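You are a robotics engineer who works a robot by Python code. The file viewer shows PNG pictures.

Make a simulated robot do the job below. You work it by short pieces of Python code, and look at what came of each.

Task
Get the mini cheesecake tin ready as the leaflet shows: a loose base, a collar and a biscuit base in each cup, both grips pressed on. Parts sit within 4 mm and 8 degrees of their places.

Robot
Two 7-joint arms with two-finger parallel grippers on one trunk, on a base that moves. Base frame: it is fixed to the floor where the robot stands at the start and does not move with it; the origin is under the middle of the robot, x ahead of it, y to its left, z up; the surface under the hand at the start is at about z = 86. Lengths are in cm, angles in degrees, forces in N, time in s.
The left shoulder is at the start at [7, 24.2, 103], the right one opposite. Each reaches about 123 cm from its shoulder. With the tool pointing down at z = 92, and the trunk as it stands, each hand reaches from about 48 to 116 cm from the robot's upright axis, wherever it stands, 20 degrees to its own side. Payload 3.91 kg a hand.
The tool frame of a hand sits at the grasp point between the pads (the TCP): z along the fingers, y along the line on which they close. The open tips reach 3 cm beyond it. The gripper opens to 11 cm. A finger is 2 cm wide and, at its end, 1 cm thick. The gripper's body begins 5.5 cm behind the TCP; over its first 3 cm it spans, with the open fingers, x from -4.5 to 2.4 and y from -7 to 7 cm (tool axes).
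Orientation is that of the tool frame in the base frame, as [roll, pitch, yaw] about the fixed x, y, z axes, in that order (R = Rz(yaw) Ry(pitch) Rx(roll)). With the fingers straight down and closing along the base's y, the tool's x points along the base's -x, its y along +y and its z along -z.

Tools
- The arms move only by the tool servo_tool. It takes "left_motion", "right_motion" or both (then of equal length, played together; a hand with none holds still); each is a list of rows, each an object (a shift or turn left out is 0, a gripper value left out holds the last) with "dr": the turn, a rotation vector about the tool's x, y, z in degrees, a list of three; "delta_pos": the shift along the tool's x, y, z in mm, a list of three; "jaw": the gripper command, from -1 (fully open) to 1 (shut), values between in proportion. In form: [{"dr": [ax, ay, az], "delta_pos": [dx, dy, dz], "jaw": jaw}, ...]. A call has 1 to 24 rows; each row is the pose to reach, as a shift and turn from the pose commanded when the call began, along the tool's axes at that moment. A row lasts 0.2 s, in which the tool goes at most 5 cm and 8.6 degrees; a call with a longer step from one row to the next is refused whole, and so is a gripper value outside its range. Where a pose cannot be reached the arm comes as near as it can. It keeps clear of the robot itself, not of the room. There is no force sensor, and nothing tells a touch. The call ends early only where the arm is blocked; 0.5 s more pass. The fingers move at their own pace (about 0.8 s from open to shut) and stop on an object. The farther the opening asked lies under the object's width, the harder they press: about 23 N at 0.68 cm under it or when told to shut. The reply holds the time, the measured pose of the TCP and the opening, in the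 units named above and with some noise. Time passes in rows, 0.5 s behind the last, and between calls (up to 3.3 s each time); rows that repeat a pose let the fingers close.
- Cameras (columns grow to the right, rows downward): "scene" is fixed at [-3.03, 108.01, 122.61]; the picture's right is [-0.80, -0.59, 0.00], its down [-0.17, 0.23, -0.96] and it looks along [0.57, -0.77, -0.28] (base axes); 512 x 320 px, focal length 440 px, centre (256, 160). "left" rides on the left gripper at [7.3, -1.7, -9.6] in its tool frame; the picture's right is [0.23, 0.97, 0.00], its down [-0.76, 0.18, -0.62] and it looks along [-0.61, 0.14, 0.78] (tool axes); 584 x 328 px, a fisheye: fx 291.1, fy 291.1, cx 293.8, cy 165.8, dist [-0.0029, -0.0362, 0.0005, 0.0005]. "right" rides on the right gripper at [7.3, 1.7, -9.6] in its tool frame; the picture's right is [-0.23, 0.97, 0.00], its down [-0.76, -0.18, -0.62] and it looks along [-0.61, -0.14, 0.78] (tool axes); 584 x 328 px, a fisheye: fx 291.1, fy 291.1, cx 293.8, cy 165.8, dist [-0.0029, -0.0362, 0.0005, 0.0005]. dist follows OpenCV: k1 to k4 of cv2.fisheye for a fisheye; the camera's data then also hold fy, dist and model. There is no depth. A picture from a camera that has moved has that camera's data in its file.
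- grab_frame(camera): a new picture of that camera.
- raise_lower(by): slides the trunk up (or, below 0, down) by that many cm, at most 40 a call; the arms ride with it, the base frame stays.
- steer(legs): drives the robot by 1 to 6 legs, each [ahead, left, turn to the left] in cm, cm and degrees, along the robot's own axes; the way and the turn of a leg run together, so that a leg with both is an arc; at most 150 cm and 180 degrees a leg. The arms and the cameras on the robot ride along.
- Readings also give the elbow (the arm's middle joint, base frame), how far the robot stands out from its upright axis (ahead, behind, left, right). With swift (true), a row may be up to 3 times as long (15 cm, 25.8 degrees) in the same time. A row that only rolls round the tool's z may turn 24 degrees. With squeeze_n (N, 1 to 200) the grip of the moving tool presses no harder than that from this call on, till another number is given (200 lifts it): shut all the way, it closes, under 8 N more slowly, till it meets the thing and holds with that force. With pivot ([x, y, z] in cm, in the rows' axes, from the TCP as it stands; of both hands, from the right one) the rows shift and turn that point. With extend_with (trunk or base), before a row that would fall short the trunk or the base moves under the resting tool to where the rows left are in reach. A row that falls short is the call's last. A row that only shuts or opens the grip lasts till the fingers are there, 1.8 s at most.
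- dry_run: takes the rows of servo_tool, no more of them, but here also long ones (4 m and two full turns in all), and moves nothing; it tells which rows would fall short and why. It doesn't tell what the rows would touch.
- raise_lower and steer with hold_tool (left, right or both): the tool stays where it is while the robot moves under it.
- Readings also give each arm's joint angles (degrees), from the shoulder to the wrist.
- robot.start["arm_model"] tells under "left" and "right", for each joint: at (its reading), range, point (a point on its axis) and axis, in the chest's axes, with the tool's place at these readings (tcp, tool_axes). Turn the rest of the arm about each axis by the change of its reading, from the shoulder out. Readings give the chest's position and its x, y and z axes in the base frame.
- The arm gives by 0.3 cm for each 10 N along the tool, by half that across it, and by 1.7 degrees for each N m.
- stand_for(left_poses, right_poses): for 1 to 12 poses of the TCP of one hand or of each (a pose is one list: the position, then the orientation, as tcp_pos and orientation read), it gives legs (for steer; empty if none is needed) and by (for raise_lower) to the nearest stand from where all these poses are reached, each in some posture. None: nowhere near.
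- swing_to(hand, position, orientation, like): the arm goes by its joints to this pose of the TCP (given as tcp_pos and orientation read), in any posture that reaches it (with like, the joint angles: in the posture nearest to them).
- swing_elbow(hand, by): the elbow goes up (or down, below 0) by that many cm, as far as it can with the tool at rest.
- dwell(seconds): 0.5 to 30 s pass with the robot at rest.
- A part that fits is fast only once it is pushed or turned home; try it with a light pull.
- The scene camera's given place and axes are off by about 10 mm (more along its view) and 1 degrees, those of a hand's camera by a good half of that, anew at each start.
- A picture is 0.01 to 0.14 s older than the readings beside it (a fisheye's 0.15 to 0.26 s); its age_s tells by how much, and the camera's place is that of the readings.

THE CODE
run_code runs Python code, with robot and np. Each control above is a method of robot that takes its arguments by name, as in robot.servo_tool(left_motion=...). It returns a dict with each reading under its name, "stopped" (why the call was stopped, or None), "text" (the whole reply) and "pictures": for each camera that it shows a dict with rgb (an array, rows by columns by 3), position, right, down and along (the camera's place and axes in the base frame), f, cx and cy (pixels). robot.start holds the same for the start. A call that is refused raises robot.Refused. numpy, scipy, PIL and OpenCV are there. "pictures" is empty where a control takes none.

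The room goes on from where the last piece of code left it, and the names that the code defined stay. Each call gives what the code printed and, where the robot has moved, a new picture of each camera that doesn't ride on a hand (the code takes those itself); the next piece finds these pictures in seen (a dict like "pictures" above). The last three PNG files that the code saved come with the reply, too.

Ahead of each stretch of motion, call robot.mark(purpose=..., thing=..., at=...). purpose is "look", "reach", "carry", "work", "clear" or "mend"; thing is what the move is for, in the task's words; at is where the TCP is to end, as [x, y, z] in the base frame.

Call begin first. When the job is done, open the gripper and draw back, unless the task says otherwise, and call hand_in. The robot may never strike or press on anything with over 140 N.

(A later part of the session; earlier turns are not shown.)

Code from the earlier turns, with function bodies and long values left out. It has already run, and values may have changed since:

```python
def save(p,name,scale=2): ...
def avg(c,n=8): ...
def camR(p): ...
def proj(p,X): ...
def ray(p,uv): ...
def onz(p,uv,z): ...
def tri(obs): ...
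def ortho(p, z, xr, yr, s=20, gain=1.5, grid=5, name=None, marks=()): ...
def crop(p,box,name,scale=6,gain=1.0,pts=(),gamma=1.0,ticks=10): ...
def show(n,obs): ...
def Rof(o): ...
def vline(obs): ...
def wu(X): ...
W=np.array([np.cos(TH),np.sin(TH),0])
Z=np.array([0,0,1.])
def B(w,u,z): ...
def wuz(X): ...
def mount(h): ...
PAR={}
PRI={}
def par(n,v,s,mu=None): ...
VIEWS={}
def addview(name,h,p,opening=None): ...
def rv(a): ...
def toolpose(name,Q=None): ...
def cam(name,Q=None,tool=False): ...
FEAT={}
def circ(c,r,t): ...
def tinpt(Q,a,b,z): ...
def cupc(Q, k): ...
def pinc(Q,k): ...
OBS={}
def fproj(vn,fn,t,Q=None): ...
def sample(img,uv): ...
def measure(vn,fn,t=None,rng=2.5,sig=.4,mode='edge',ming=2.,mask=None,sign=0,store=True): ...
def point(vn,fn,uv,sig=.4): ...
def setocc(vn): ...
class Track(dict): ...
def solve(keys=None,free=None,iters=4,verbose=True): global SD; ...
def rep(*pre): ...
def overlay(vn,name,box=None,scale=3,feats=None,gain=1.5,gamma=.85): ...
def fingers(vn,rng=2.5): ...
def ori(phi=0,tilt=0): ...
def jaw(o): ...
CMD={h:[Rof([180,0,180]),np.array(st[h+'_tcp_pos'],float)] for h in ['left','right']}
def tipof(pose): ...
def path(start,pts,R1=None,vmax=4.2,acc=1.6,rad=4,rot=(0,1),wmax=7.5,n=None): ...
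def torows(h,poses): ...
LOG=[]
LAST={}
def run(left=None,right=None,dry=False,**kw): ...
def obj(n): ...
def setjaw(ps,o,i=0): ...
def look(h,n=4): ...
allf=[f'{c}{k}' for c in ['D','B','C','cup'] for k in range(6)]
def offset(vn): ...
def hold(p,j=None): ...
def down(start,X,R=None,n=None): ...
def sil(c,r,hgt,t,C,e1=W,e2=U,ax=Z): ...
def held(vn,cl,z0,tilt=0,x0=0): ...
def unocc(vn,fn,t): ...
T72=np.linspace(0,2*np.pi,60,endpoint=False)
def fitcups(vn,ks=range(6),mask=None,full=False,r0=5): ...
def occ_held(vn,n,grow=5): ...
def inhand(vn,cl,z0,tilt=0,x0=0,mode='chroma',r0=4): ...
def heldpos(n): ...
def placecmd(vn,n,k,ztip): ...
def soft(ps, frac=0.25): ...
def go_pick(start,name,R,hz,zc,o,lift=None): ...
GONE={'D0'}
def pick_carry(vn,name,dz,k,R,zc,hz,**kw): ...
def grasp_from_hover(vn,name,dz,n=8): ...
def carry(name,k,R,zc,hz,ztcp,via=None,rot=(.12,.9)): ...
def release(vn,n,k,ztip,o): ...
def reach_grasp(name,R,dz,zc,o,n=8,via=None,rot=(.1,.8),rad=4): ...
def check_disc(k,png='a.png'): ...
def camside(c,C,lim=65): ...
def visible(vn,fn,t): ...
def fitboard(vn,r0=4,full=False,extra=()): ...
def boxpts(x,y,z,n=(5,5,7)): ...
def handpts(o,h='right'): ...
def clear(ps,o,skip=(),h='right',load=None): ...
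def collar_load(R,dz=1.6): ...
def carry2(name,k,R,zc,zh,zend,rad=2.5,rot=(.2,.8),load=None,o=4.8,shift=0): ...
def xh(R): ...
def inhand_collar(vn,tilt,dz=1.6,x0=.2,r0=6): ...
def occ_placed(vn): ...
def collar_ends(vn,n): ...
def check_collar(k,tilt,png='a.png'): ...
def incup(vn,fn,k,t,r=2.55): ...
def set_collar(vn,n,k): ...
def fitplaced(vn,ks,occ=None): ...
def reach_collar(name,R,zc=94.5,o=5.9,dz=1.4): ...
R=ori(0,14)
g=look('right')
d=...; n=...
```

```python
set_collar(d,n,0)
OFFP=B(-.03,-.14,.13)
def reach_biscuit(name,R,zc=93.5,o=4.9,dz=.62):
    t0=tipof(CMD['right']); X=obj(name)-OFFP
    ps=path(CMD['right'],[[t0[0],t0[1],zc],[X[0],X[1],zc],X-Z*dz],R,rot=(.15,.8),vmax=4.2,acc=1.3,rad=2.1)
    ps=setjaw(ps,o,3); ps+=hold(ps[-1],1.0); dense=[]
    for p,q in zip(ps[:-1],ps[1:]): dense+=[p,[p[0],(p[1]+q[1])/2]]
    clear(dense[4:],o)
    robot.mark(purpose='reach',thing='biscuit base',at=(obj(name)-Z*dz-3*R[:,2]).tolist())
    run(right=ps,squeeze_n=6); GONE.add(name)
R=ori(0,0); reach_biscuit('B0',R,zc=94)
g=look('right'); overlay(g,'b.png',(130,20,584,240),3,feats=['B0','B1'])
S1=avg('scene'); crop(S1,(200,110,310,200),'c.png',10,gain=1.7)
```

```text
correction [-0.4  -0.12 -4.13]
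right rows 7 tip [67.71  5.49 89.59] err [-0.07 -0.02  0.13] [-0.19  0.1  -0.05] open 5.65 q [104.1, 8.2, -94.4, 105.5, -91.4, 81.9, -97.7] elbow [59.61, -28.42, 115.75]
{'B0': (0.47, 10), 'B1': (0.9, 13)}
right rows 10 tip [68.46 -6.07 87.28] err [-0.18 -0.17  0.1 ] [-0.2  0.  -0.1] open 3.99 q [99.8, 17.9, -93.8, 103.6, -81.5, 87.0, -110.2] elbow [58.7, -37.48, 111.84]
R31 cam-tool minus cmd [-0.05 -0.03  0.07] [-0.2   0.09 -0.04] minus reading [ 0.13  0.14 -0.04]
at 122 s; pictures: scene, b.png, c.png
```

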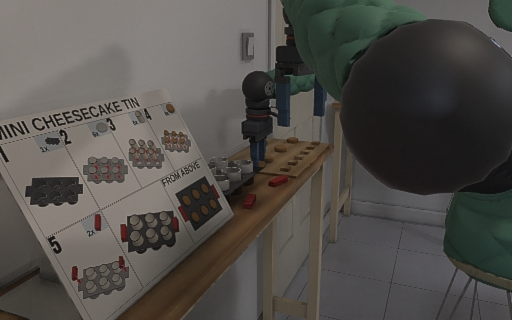

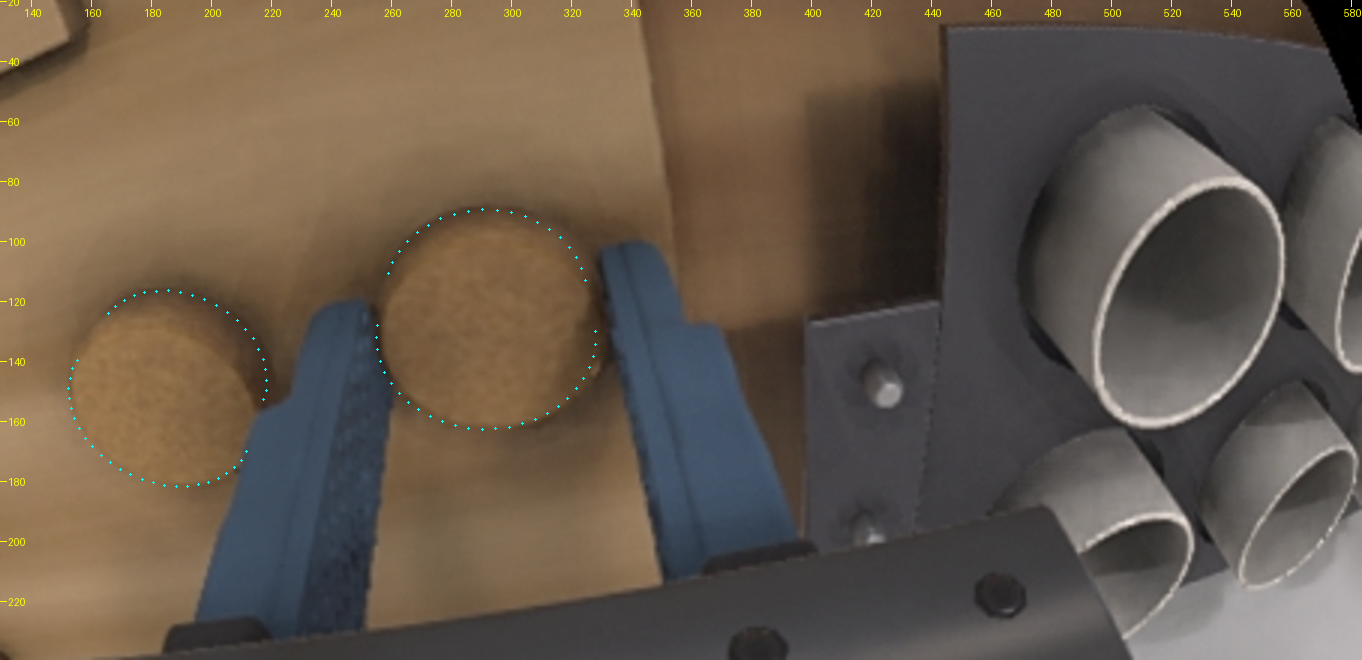

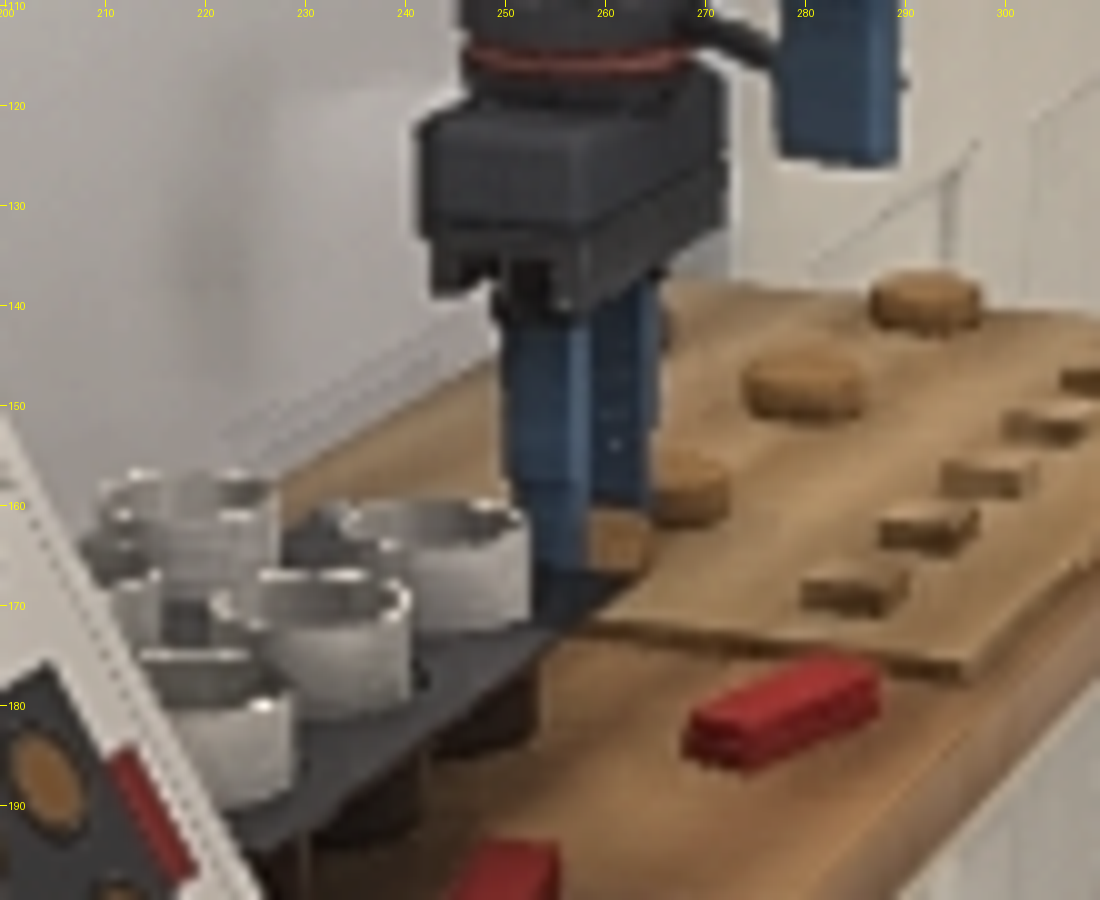

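```python
print([(r['time_s'],r['right_opening']) for h,_,r in LOG[-5:]])
p=avg('right',8); print(p['age_s'])
ct=cam(g,tool=True); pts=[proj(ct,np.array([x,s*2.0,z])) for s in (-1,1) for x,z in [(1,3),(.5,3),(0,3),(-.5,3),(-1,3),(1,2.5),(1,2),(-1,2.5),(-1,2)]]
crop(p,(230,80,360,180),'a.png',11,gain=2,pts=pts)
```

```text
[(108.5, 5.66), (113.5, 4.77), (117.2, 4.74), (119.0, 5.65), (122.3, 3.99)]
0.18
at 122 s; pictures: a.png
```

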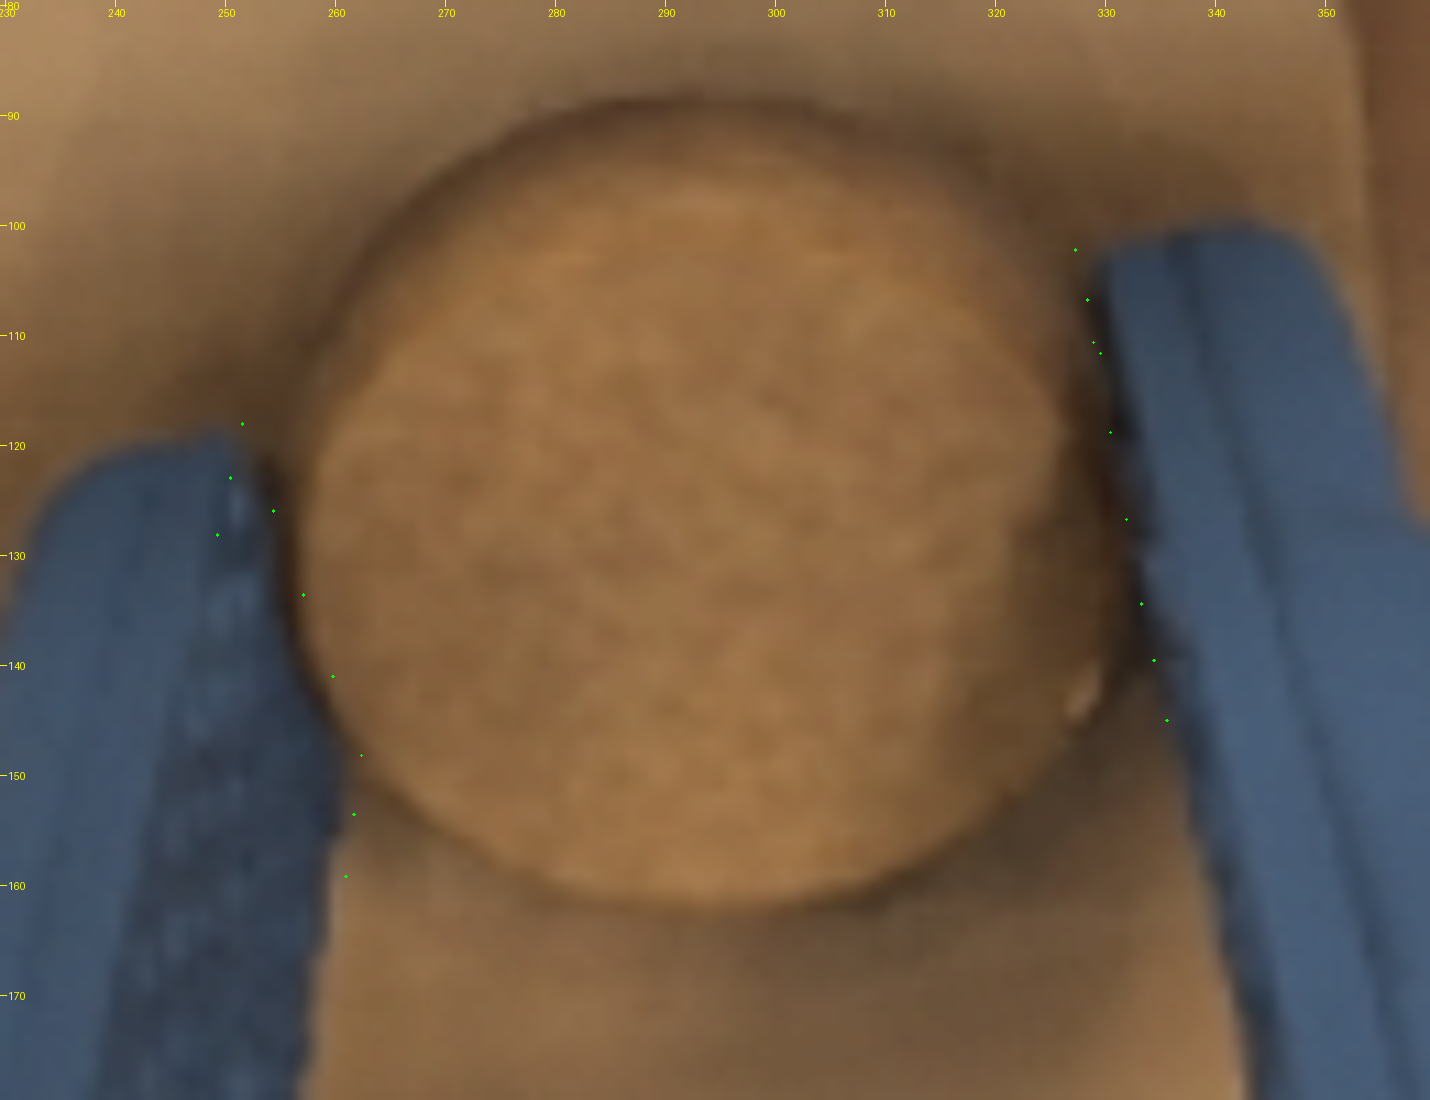

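```python
def biscuit_load(R,dz=.62):
    t=np.linspace(0,2*np.pi,24,endpoint=False); return np.vstack([circ(Z*z,2.0,t) for z in (dz-1.4,dz)])@R+np.array([0,0,3.])
def fit_tin_view(vn,r0=5,ks=range(6)):
    """pose of the view from collar rims and cup rims"""
    v=VIEWS[vn]; base=v['occ'].copy(); occ_placed(vn); occ2=v['occ'].copy()
    for rng in (r0,2,1.3):
        v['occ']=base
        for k in ks:
            m=unocc(vn,f'P{k}',T72)
            if m.sum()>10: measure(vn,f'P{k}',T72,rng=rng,mode='ridge',mask=m,sig=.5)
        v['occ']=occ2
        for k in ks: measure(vn,f'cup{k}',T72,rng=min(rng,2),sig=.7,mask=unocc(vn,f'cup{k}',T72),sign=1,ming=4)
        keys=[k for k in OBS if (k[0]==vn and not FEAT[k[1]][1]) or k[1][0]=='P']
        solve(keys,free=lambda s:s.startswith(vn+'_') or s[0]=='P',verbose=False,iters=3)
    v['occ']=base
carry2('B0',5,R,94.3,93.2,91.5,rad=2,load=biscuit_load(R),o=4.0)
d=look('right'); overlay(d,'a.png',(30,0,584,250),3,feats=[f'P{k}' for k in range(6)])
crop(VIEWS[d]['p'],(230,50,360,180),'b.png',9,gain=1.6)
```

```text
{'wall': (1.64, 24), 'leaflet': (1.88, 24), 'B1': (1.35, 0), 'P5': (1.12, 24), 'P4': (2.29, 17), 'P3': (2.3, 12), 'P1': (2.4, 14), 'P0': (2.3, 12)}
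right rows 13 tip [75.02 19.54 93.12] err [-0.14 -0.13  0.17] [-0.2  0.1  0. ] open 3.99 q [103.2, -10.0, -90.9, 75.1, -77.0, 90.1, -110.4] elbow [58.49, -11.15, 115.14]
R32 cam-tool minus cmd [ 0.03 -0.14  0.11] [-0.28  0.03  0.04] minus reading [ 0.17 -0.   -0.06]
at 125 s; pictures: scene, a.png, b.png
```

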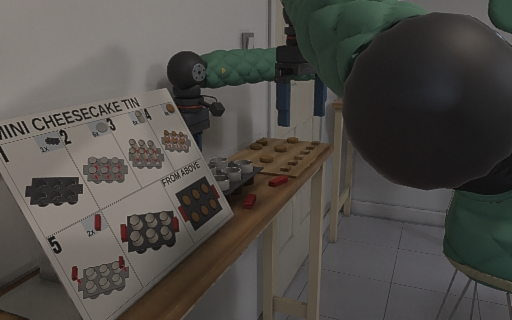

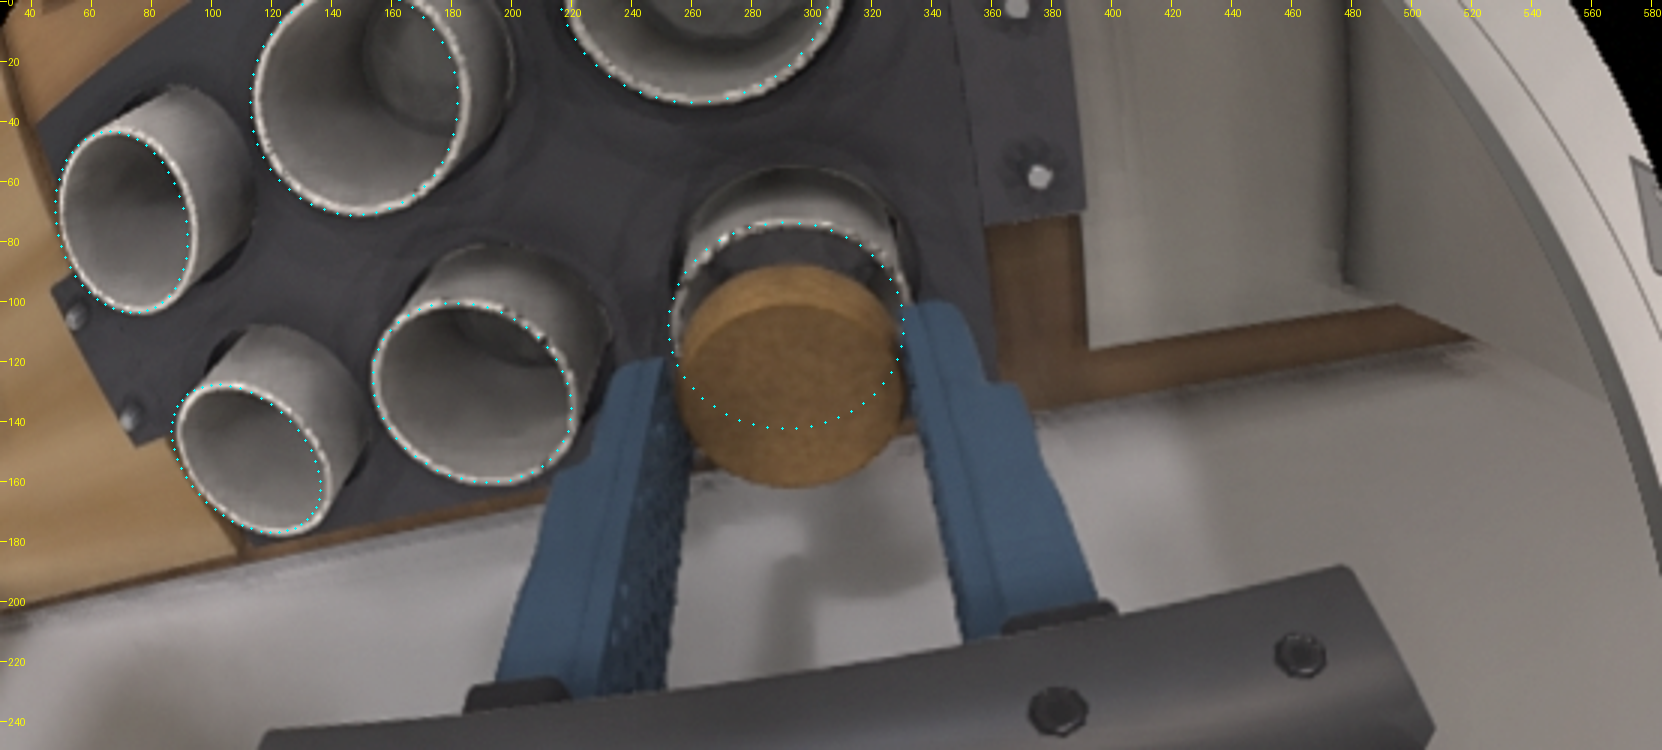

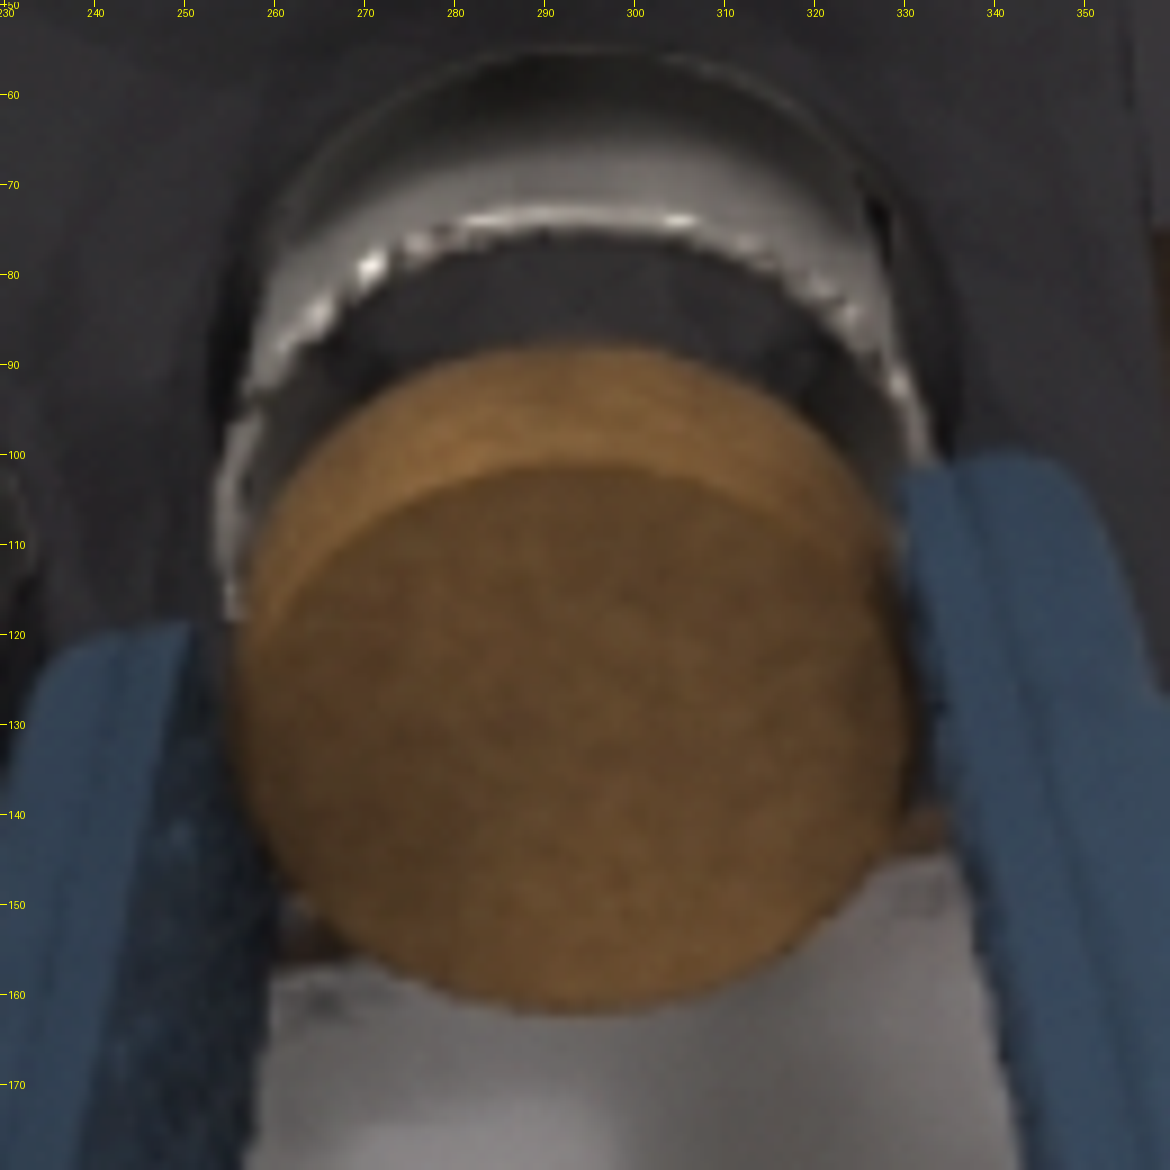

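```python
par('E_r',1.92,.08); par('E_h',1.3,.15)
def inhand_biscuit(vn,tilt,dz=.62,free=False):
    z0=3-dz; n=held(vn,'E',z0,tilt,-dz*np.sin(np.radians(tilt))); PRI[n+'_z']=(z0,.08); PRI[n+'_b']=(0,1.5); PRI[n+'_y']=(0,.03)
    for rng in (5,2,1.3):
        measure(vn,n,T72,rng=rng,mode='chroma',mask=unocc(vn,n,T72)); solve([(vn,n)],free=lambda s:s.startswith(n) or (free and s[0]=='E'),verbose=False)
    rep(n,'E_'); occ_held(vn,n); return n
def check_biscuit(k,tilt,png='a.png',d=None,free=False):
    d=d or look('right'); n=inhand_biscuit(d,tilt,free=free); fit_tin_view(d); R,t=toolpose(d)
    Pk=FEAT[f'P{k}'][0](PAR,T72,None).mean(0)
    print('biscuit top - rim',wuz(t+R@heldpos(n)-Pk).round(2),'tip over rim',(tipof((R,t))[2]-Pk[2]).round(2),'off',wuz(offset(d)).round(2)); rep('P')
    overlay(d,png,(30,0,584,250),3); return d,n
fit_tin_view('R31',ks=[0,3,4]); print(wuz(tipof(toolpose('R31'))-obj('B0')))
d,n=check_biscuit(5,0,d=d,free=True)
overlay(d,'b.png',(230,50,360,180),9)
```

```text
[ 0.05987194 -0.0625875  -0.735286  ]
E_r=1.96(0.01) E_h=1.30(0.00) HR32_x=-0.06(0.04) HR32_y=-0.01(0.01) HR32_z=2.39(0.07) HR32_a=-1.14(0.56) HR32_b=2.59(0.63)
biscuit top - rim [-0.03 -0.02  2.6 ] tip over rim 1.99 off [ 0.01 -0.29  0.13]
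P0_w=0.02(0.01) P0_u=0.01(0.01) P0_z=2.03(0.01) P1_w=0.08(0.01) P1_u=0.12(0.01) P1_z=2.02(0.01) P2_w=-0.06(0.01) P2_u=-0.01(0.01) P2_z=2.04(0.01) P3_w=0.07(0.02) P3_u=0.02(0.04) P3_z=2.01(0.05) P4_w=-0.05(0.01) P4_u=-0.11(0.01) P4_z=2.00(0.01) P5_w=0.08(0.01) P5_u=-0.06(0.01) P5_z=2.00(0.01)
at 125 s; pictures: a.png, b.png
```

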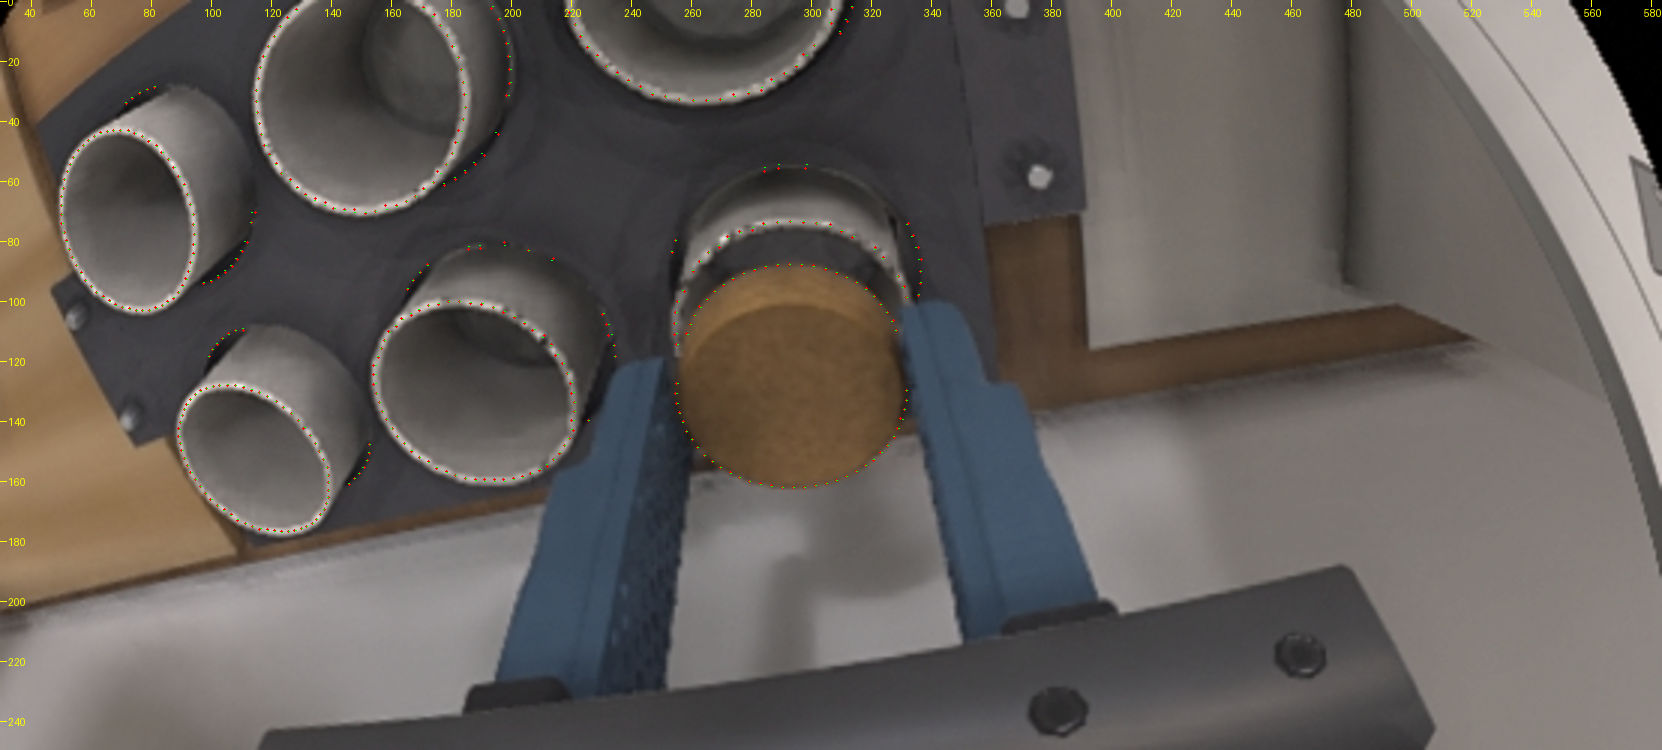

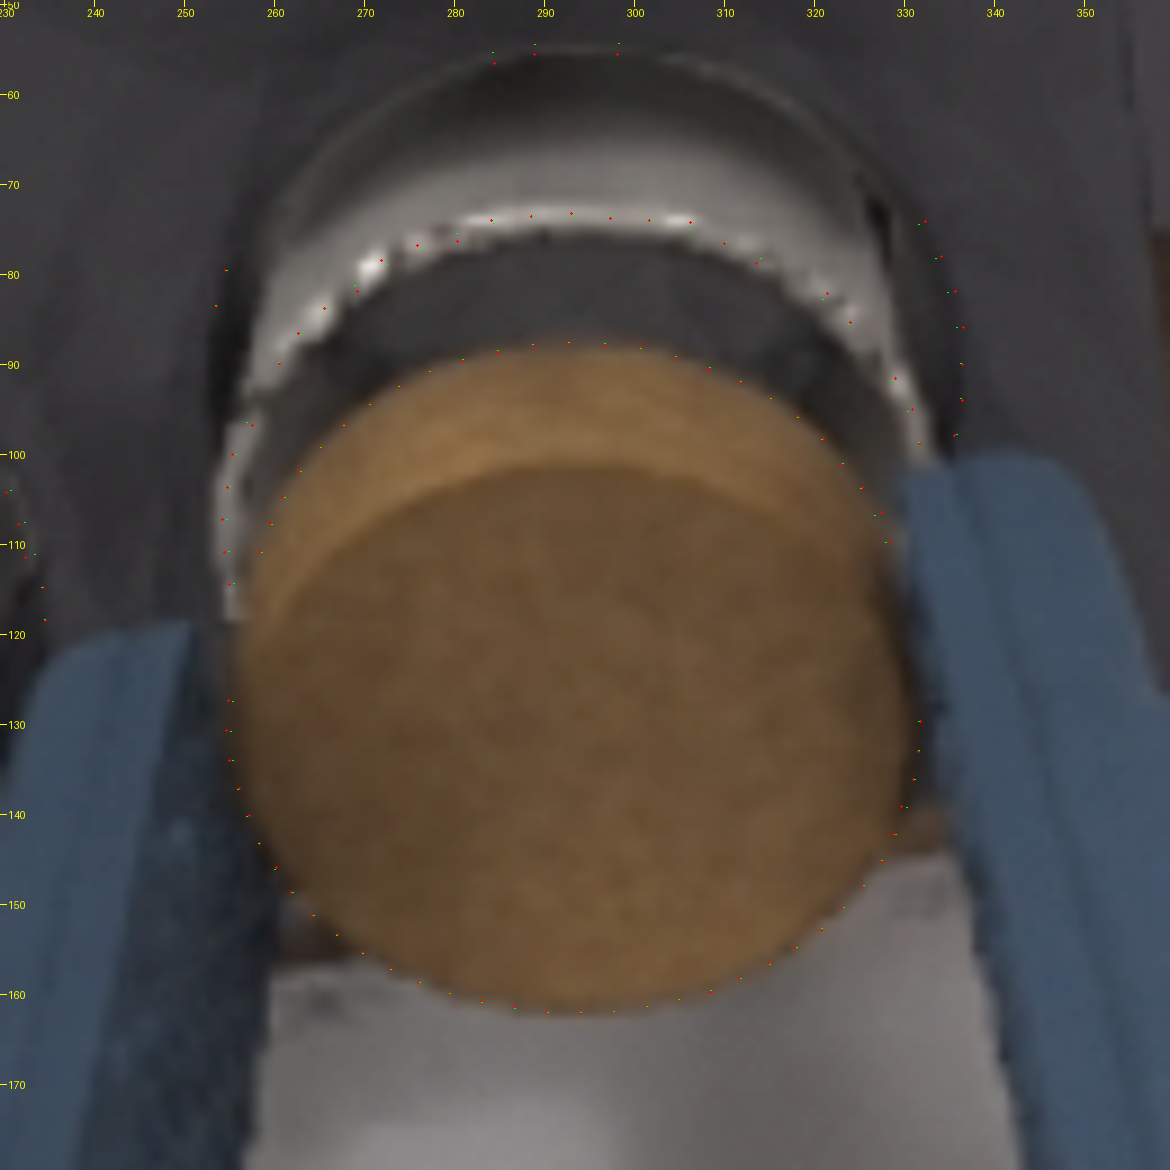

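```python
def set_biscuit(vn,n,k,tilt=0,gap=.2):
    R,t=toolpose(vn); mid=t+R@heldpos(n); Pk=FEAT[f'P{k}'][0](PAR,T72,None).mean(0)
    dx=Pk-mid; dx[2]=Pk[2]+gap+np.sin(np.radians(tilt))-tipof((R,t))[2]; print('correction',wuz(dx).round(2)); t0=tipof(CMD['right'])
    ps=path(CMD['right'],[t0+np.r_[dx[:2],-.7],t0+dx],vmax=1.0,acc=.6,rad=.3); ps+=hold(ps[-1])+hold(ps[-1],jaw(4.9))
    run(right=ps)
PAR['E_h']=1.18; d,n=check_biscuit(5,0,d=d,free=True)
set_biscuit(d,n,5)
OFFP=B(.0,-.17,.07); OFF=B(0,-.24,.13)
reach_biscuit('B1',R,zc=93.6)
g=look('right'); overlay(g,'b.png',(130,20,584,240),2,feats=['B1','B2'])
if 3.8<LAST['right_opening']<4.2:
    carry2('B1',4,R,94.3,93.2,91.5,rad=2,load=biscuit_load(R),o=4.0); d,n=check_biscuit(4,0)
```

```text
Traceback (most recent call last):
  File "code41", line 9, in check_biscuit
    d=d or look('right'); n=inhand_biscuit(d,tilt,free=free); fit_tin_view(d); R,t=toolpose(d)
                            ~~~~~~~~~~~~~~^^^^^^^^^^^^^^^^^^
  File "code41", line 6, in inhand_biscuit
    measure(vn,n,T72,rng=rng,mode='chroma',mask=unocc(vn,n,T72)); solve([(vn,n)],free=lambda s:s.startswith(n) or (free and s[0]=='E'),verbose=False)
                                                                  ~~~~~^^^^^^^^^^^^^^^^^^^^^^^^^^^^^^^^^^^^^^^^^^^^^^^^^^^^^^^^^^^^^^^^^^^^^^^^^^^^^^
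  File "code9", line 109, in solve
    for k in keys: T=Track(PAR); res(k,T); dep[k]=[n for n in T.used if free is None or free(n)]
                                 ~~~^^^^^
  File "code9", line 107, in res
    t,m,n,sg=OBS[k]; return np.sum((fproj(k[0],k[1],t,Q)-m)*n,1)/sg
             ~~~^^^
KeyError: ('R32', 'HR32')
at 125 s; pictures: none, as the robot has not moved
```

```python
setocc(d); PAR['E_h']=1.18; d,n=check_biscuit(5,0,d=d,free=True)
set_biscuit(d,n,5)
OFFP=B(.0,-.17,.07); OFF=B(0,-.24,.13)
reach_biscuit('B1',R,zc=93.6)
g=look('right'); overlay(g,'b.png',(130,20,584,240),2,feats=['B1','B2'])
if 3.8<LAST['right_opening']<4.2:
    carry2('B1',4,R,94.3,93.2,91.5,rad=2,load=biscuit_load(R),o=4.0); d,n=check_biscuit(4,0)
```

```text
E_r=1.98(0.01) E_h=1.18(0.00) HR32_x=-0.01(0.05) HR32_y=-0.00(0.01) HR32_z=2.39(0.07) HR32_a=-0.97(0.58) HR32_b=1.48(0.64)
biscuit top - rim [-0.09 -0.01  2.62] tip over rim 2.01 off [ 0.01 -0.29  0.14]
P0_w=0.02(0.01) P0_u=0.01(0.01) P0_z=2.04(0.01) P1_w=0.08(0.01) P1_u=0.12(0.01) P1_z=2.02(0.01) P2_w=-0.06(0.01) P2_u=-0.01(0.01) P2_z=2.03(0.01) P3_w=0.07(0.02) P3_u=0.02(0.04) P3_z=2.02(0.05) P4_w=-0.05(0.01) P4_u=-0.11(0.01) P4_z=2.00(0.01) P5_w=0.08(0.01) P5_u=-0.06(0.01) P5_z=2.00(0.01)
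correction [ 0.09  0.01 -1.81]
right rows 6 tip [75.1  19.55 91.31] err [-0.05  0.06  0.16] [-0.2  0.2  0.1] open 4.89 q [102.1, -10.2, -91.8, 75.1, -77.8, 89.2, -110.4] elbow [58.22, -11.02, 114.0]
{'wall': (2.41, 0), 'B1': (0.48, 18), 'P5': (2.43, 1), 'P4': (2.43, 4), 'P3': (2.43, 6), 'P0': (2.43, 7)}
right rows 14 tip [ 68.42 -12.42  87.34] err [-0.15 -0.34  0.2 ] [-0.1  0.1  0.1] open 4.0 q [100.1, 24.1, -94.2, 105.8, -81.5, 87.4, -114.3] elbow [57.04, -42.93, 111.76]
R33 cam-tool minus cmd [-0.01 -0.25  0.13] [-0.03  0.01  0.03] minus reading [ 0.14  0.09 -0.07]
{'wall': (1.69, 24), 'P5': (2.44, 24), 'P4': (1.12, 24), 'P3': (2.34, 17), 'P0': (2.43, 14)}
right rows 13 tip [74.99 12.57 93.07] err [-0.05  0.12  0.11] [-0.2  0.1  0.1] open 4.0 q [102.9, -3.0, -91.2, 81.5, -77.3, 89.9, -111.2] elbow [59.58, -17.64, 115.08]
R34 cam-tool minus cmd [-0.   -0.07  0.04] [-0.23 -0.01  0.03] minus reading [ 0.04 -0.19 -0.07]
E_r=1.98(0.00) E_h=1.18(0.00) HR34_x=-0.10(0.01) HR34_y=0.01(0.01) HR34_z=2.48(0.03) HR34_a=-0.32(0.57) HR34_b=1.59(0.64)
biscuit top - rim [0.25 0.09 2.45] tip over rim 1.94 off [ 0.1  -0.26  0.13]
P0_w=0.01(0.00) P0_u=0.00(0.01) P0_z=2.04(0.01) P1_w=0.08(0.01) P1_u=0.12(0.00) P1_z=2.02(0.01) P2_w=-0.05(0.01) P2_u=-0.01(0.01) P2_z=2.03(0.01) P3_w=0.07(0.01) P3_u=-0.00(0.02) P3_z=2.00(0.02) P4_w=-0.05(0.01) P4_u=-0.11(0.00) P4_z=2.00(0.01) P5_w=0.09(0.01) P5_u=-0.05(0.01) P5_z=1.99(0.01)
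at 134 s; pictures: scene, b.png, a.png
```

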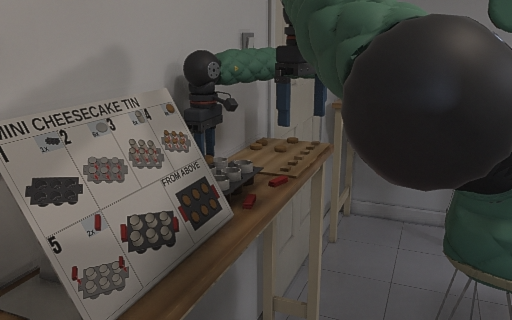

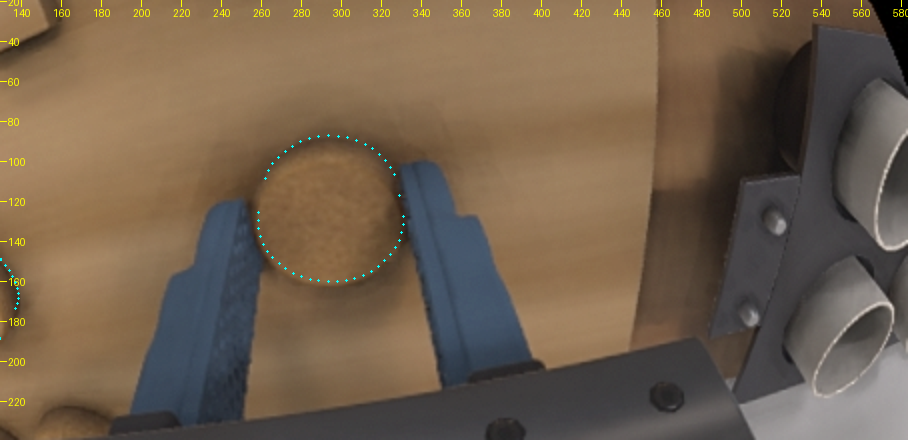

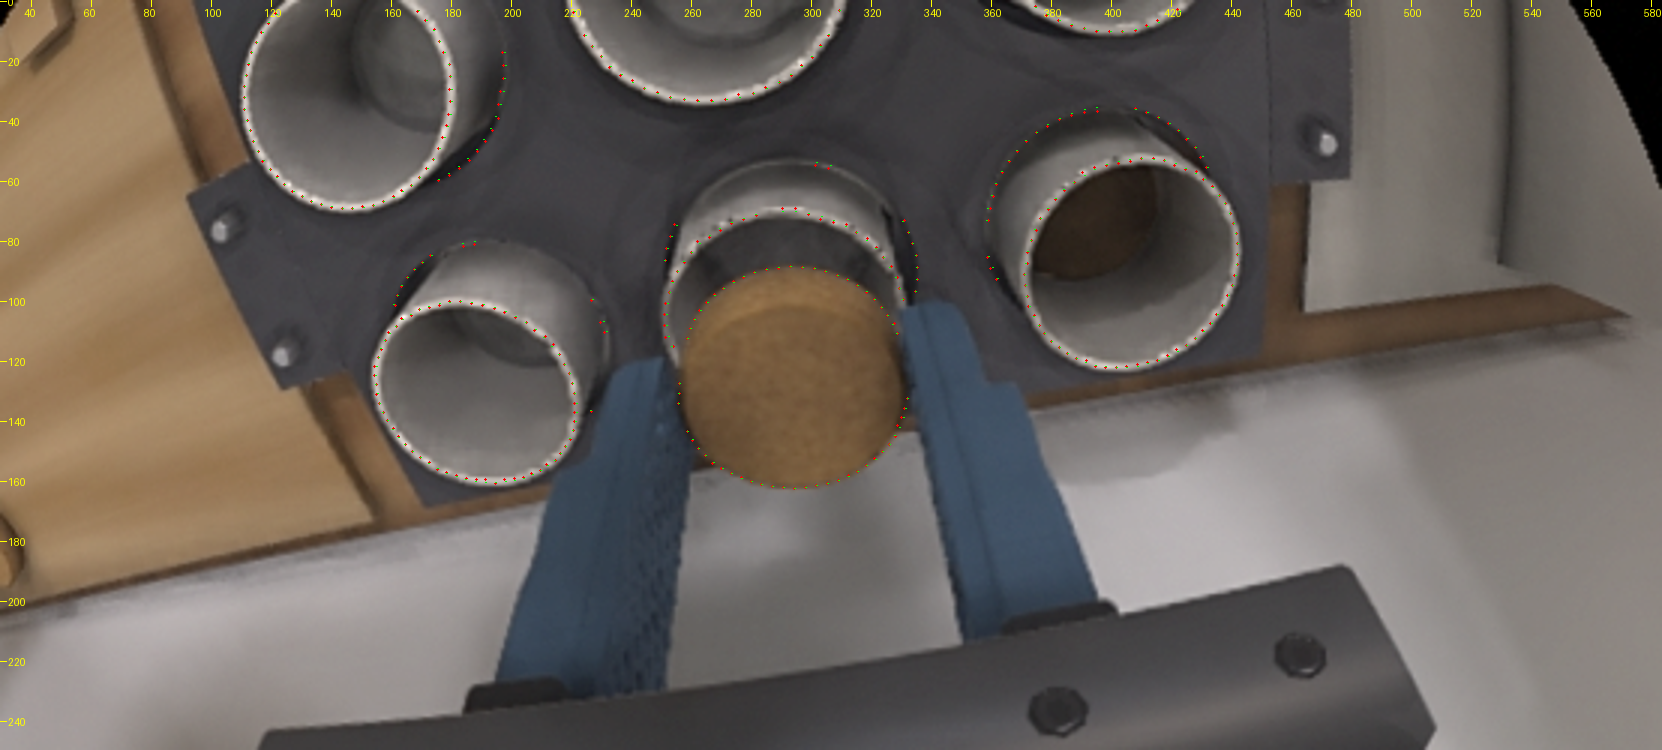

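```python
for k in range(6):
    par(f'K{k}_w',0,.2);par(f'K{k}_u',0,.2);par(f'K{k}_z',-1.6,.3)
    FEAT[f'K{k}']=(lambda Q,t,v,k=k: circ(cupc(Q,k)+B(Q[f'K{k}_w'],Q[f'K{k}_u'],Q[f'K{k}_z']),1.95,t),False)
overlay(d,'c.png',(350,30,460,130),9,feats=['K5'],gain=2.5,gamma=.7)
set_biscuit(d,n,4)
OFF=B(.05,-.25,.13); OFFP=B(-.05,-.2,.1)
reach_biscuit('B2',R,zc=93.6,o=5.0)
g=look('right'); overlay(g,'b.png',(130,20,584,240),2,feats=['B2','B3','B4'])
if 3.8<LAST['right_opening']<4.2:
    carry2('B2',3,R,94.3,93.2,91.5,rad=2,load=biscuit_load(R),o=4.0); d,n=check_biscuit(3,0)
```

```text
correction [-0.25 -0.09 -1.74]
right rows 6 tip [74.74 12.48 91.33] err [-0.09  0.06  0.23] [-0.2  0.2  0.1] open 4.93 q [101.9, -2.8, -91.9, 82.2, -78.1, 89.1, -110.8] elbow [59.9, -17.68, 114.24]
{'B2': (0.55, 21), 'P4': (2.43, 0), 'P3': (2.43, 4)}
right rows 15 tip [ 68.43 -25.21  87.31] err [-0.22  0.08 -0.07] [-0.3  0.1  0.1] open 3.97 q [100.0, 35.2, -94.8, 107.4, -82.3, 88.7, -123.8] elbow [52.97, -52.58, 110.45]
R35 cam-tool minus cmd [-0.09 -0.02  0.  ] [-0.36  0.21 -0.01] minus reading [ 0.13 -0.09  0.07]
{'wall': (1.73, 24), 'P4': (2.44, 26), 'P3': (1.12, 26)}
right rows 14 tip [74.9   5.6  93.07] err [-0.16  0.04  0.15] [-0.3  0.1  0.1] open 3.97 q [103.1, 3.7, -91.8, 86.7, -77.3, 89.9, -112.7] elbow [59.65, -23.91, 115.09]
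R36 cam-tool minus cmd [-0.05  0.13  0.08] [-0.34  0.03  0.01] minus reading [ 0.11  0.09 -0.07]
E_r=1.98(0.00) E_h=1.18(0.00) HR36_x=-0.08(0.01) HR36_y=0.01(0.01) HR36_z=2.38(0.03) HR36_a=0.12(0.58) HR36_b=0.86(0.66)
biscuit top - rim [-0.06  0.09  2.43] tip over rim 1.8 off [-0.04 -0.15  0.01]
P0_w=0.01(0.00) P0_u=0.00(0.00) P0_z=2.04(0.00) P1_w=0.07(0.00) P1_u=0.12(0.00) P1_z=2.03(0.01) P2_w=-0.06(0.01) P2_u=-0.01(0.01) P2_z=2.03(0.01) P3_w=0.05(0.01) P3_u=0.02(0.01) P3_z=2.03(0.01) P4_w=-0.03(0.01) P4_u=-0.11(0.00) P4_z=1.99(0.01) P5_w=0.08(0.01) P5_u=-0.05(0.01) P5_z=2.00(0.01)
at 143 s; pictures: scene, c.png, b.png, a.png
```

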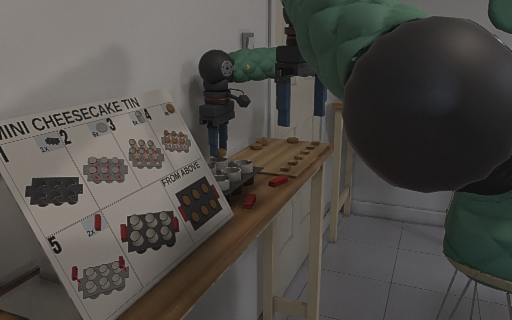

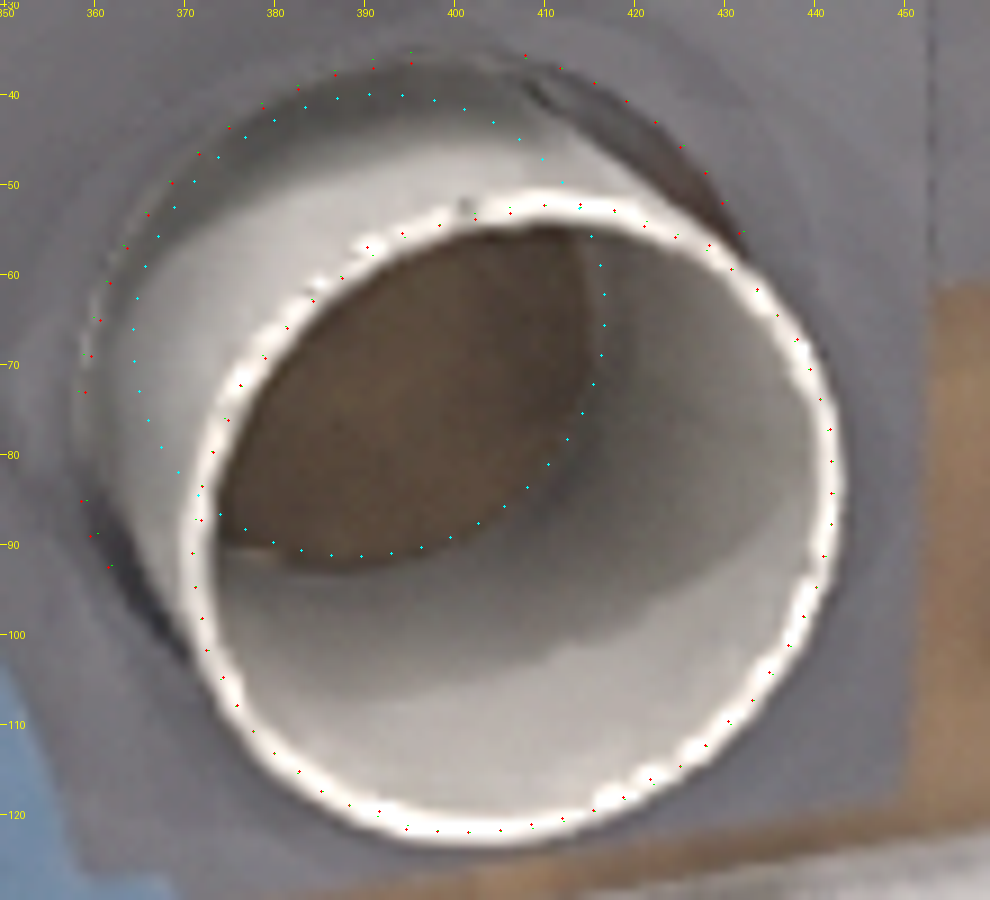

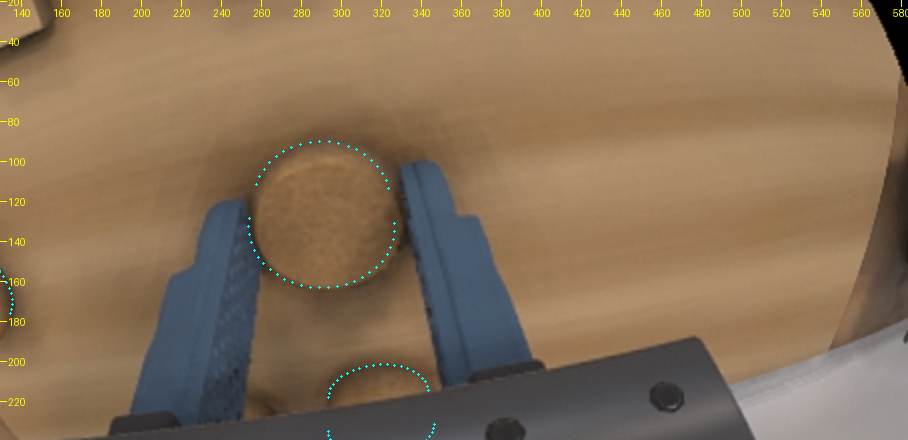

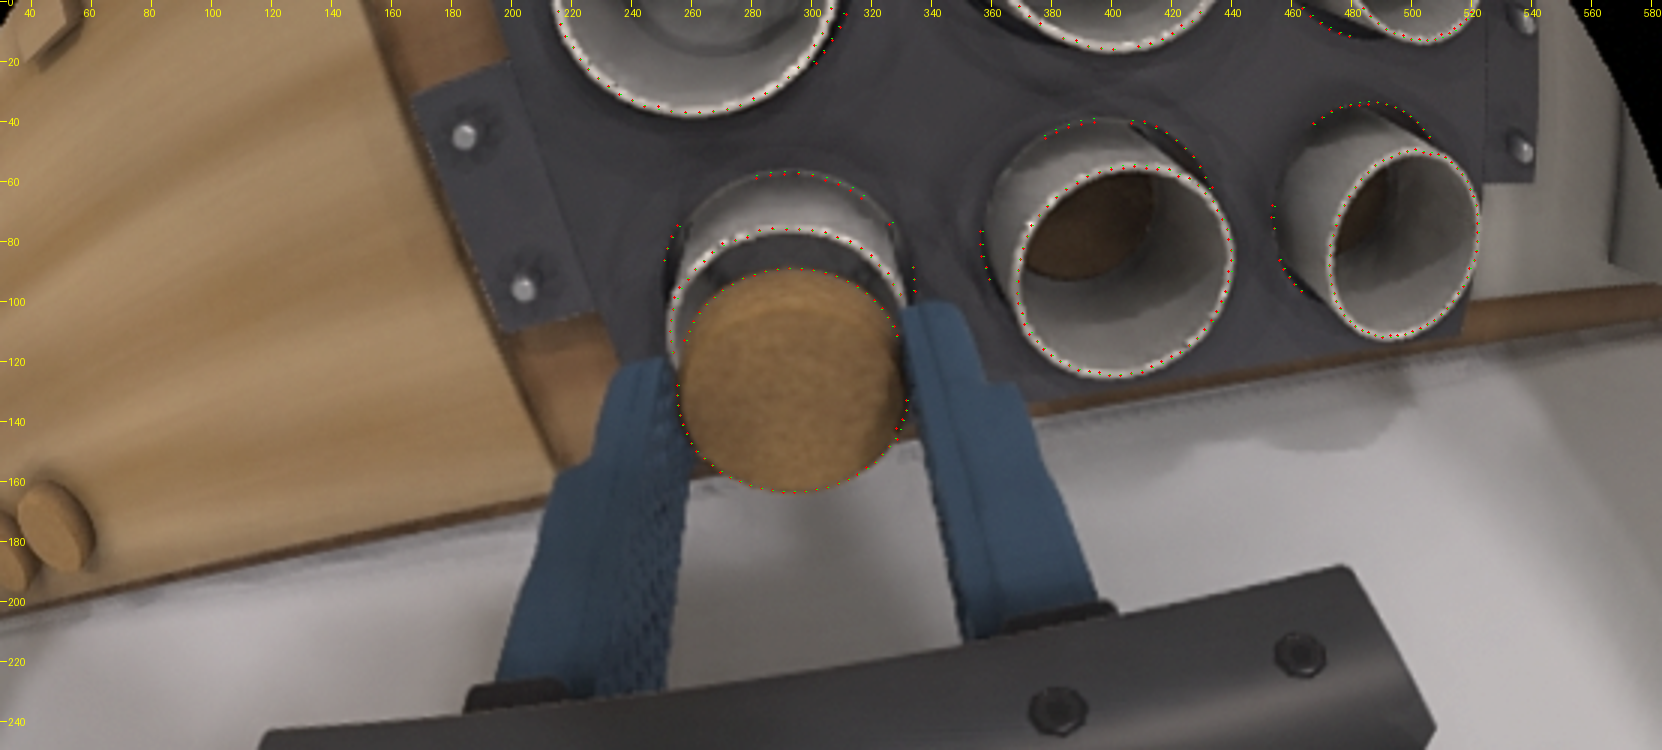

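```python
set_biscuit(d,n,3)
reach_biscuit('B3',R,zc=93.6,o=5.1)
g=look('right'); overlay(g,'b.png',(130,20,584,240),2,feats=['B3','B4','B5'])
if 3.8<LAST['right_opening']<4.2:
    carry2('B3',2,R,94.3,93.2,91.5,rad=2,load=biscuit_load(R),o=4.0); d,n=check_biscuit(2,0)
```

```text
correction [ 0.06 -0.09 -1.6 ]
right rows 6 tip [74.97  5.52 91.47] err [-0.09  0.01  0.07] [-0.4  0.3  0. ] open 4.88 q [102.2, 3.9, -92.4, 87.0, -78.1, 89.2, -112.7] elbow [60.03, -24.17, 114.47]
{'wall': (2.27, 0), 'B3': (0.6, 24), 'P3': (2.43, 1)}
right rows 17 tip [ 68.46 -38.09  87.31] err [-0.04 -0.07  0.1 ] [0.1 0.1 0.1] open 3.99 q [99.7, 45.2, -94.9, 105.4, -83.1, 89.9, -135.7] elbow [47.14, -59.77, 109.58]
R37 cam-tool minus cmd [-0.02 -0.09  0.11] [0.12 0.07 0.13] minus reading [ 0.02 -0.02  0.01]
{'leaflet': (1.84, 40), 'P2': (1.12, 40), 'P1': (2.34, 33), 'P0': (2.35, 29)}
right rows 21 tip [68.01 19.61 93.07] err [0.   0.07 0.14] [0.1 0.1 0.1] open 3.99 q [104.4, -7.4, -90.6, 85.9, -75.8, 88.2, -102.6] elbow [58.65, -13.79, 116.1]
R38 cam-tool minus cmd [0.01 0.04 0.18] [-0.05  0.12  0.15] minus reading [ 0.   -0.03  0.04]
E_r=1.98(0.00) E_h=1.18(0.00) HR38_x=0.09(0.01) HR38_y=0.01(0.01) HR38_z=2.44(0.03) HR38_a=-0.36(0.57) HR38_b=1.40(0.64)
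biscuit top - rim [0.06 0.14 2.33] tip over rim 1.77 off [ 0.13 -0.13 -0.  ]
P0_w=0.01(0.00) P0_u=0.00(0.00) P0_z=2.04(0.00) P1_w=0.07(0.00) P1_u=0.12(0.00) P1_z=2.02(0.01) P2_w=-0.07(0.01) P2_u=-0.02(0.01) P2_z=2.04(0.01) P3_w=0.05(0.01) P3_u=0.03(0.01) P3_z=2.03(0.01) P4_w=-0.04(0.01) P4_u=-0.11(0.00) P4_z=1.99(0.01) P5_w=0.08(0.01) P5_u=-0.04(0.00) P5_z=2.00(0.01)
at 154 s; pictures: scene, b.png, a.png
```

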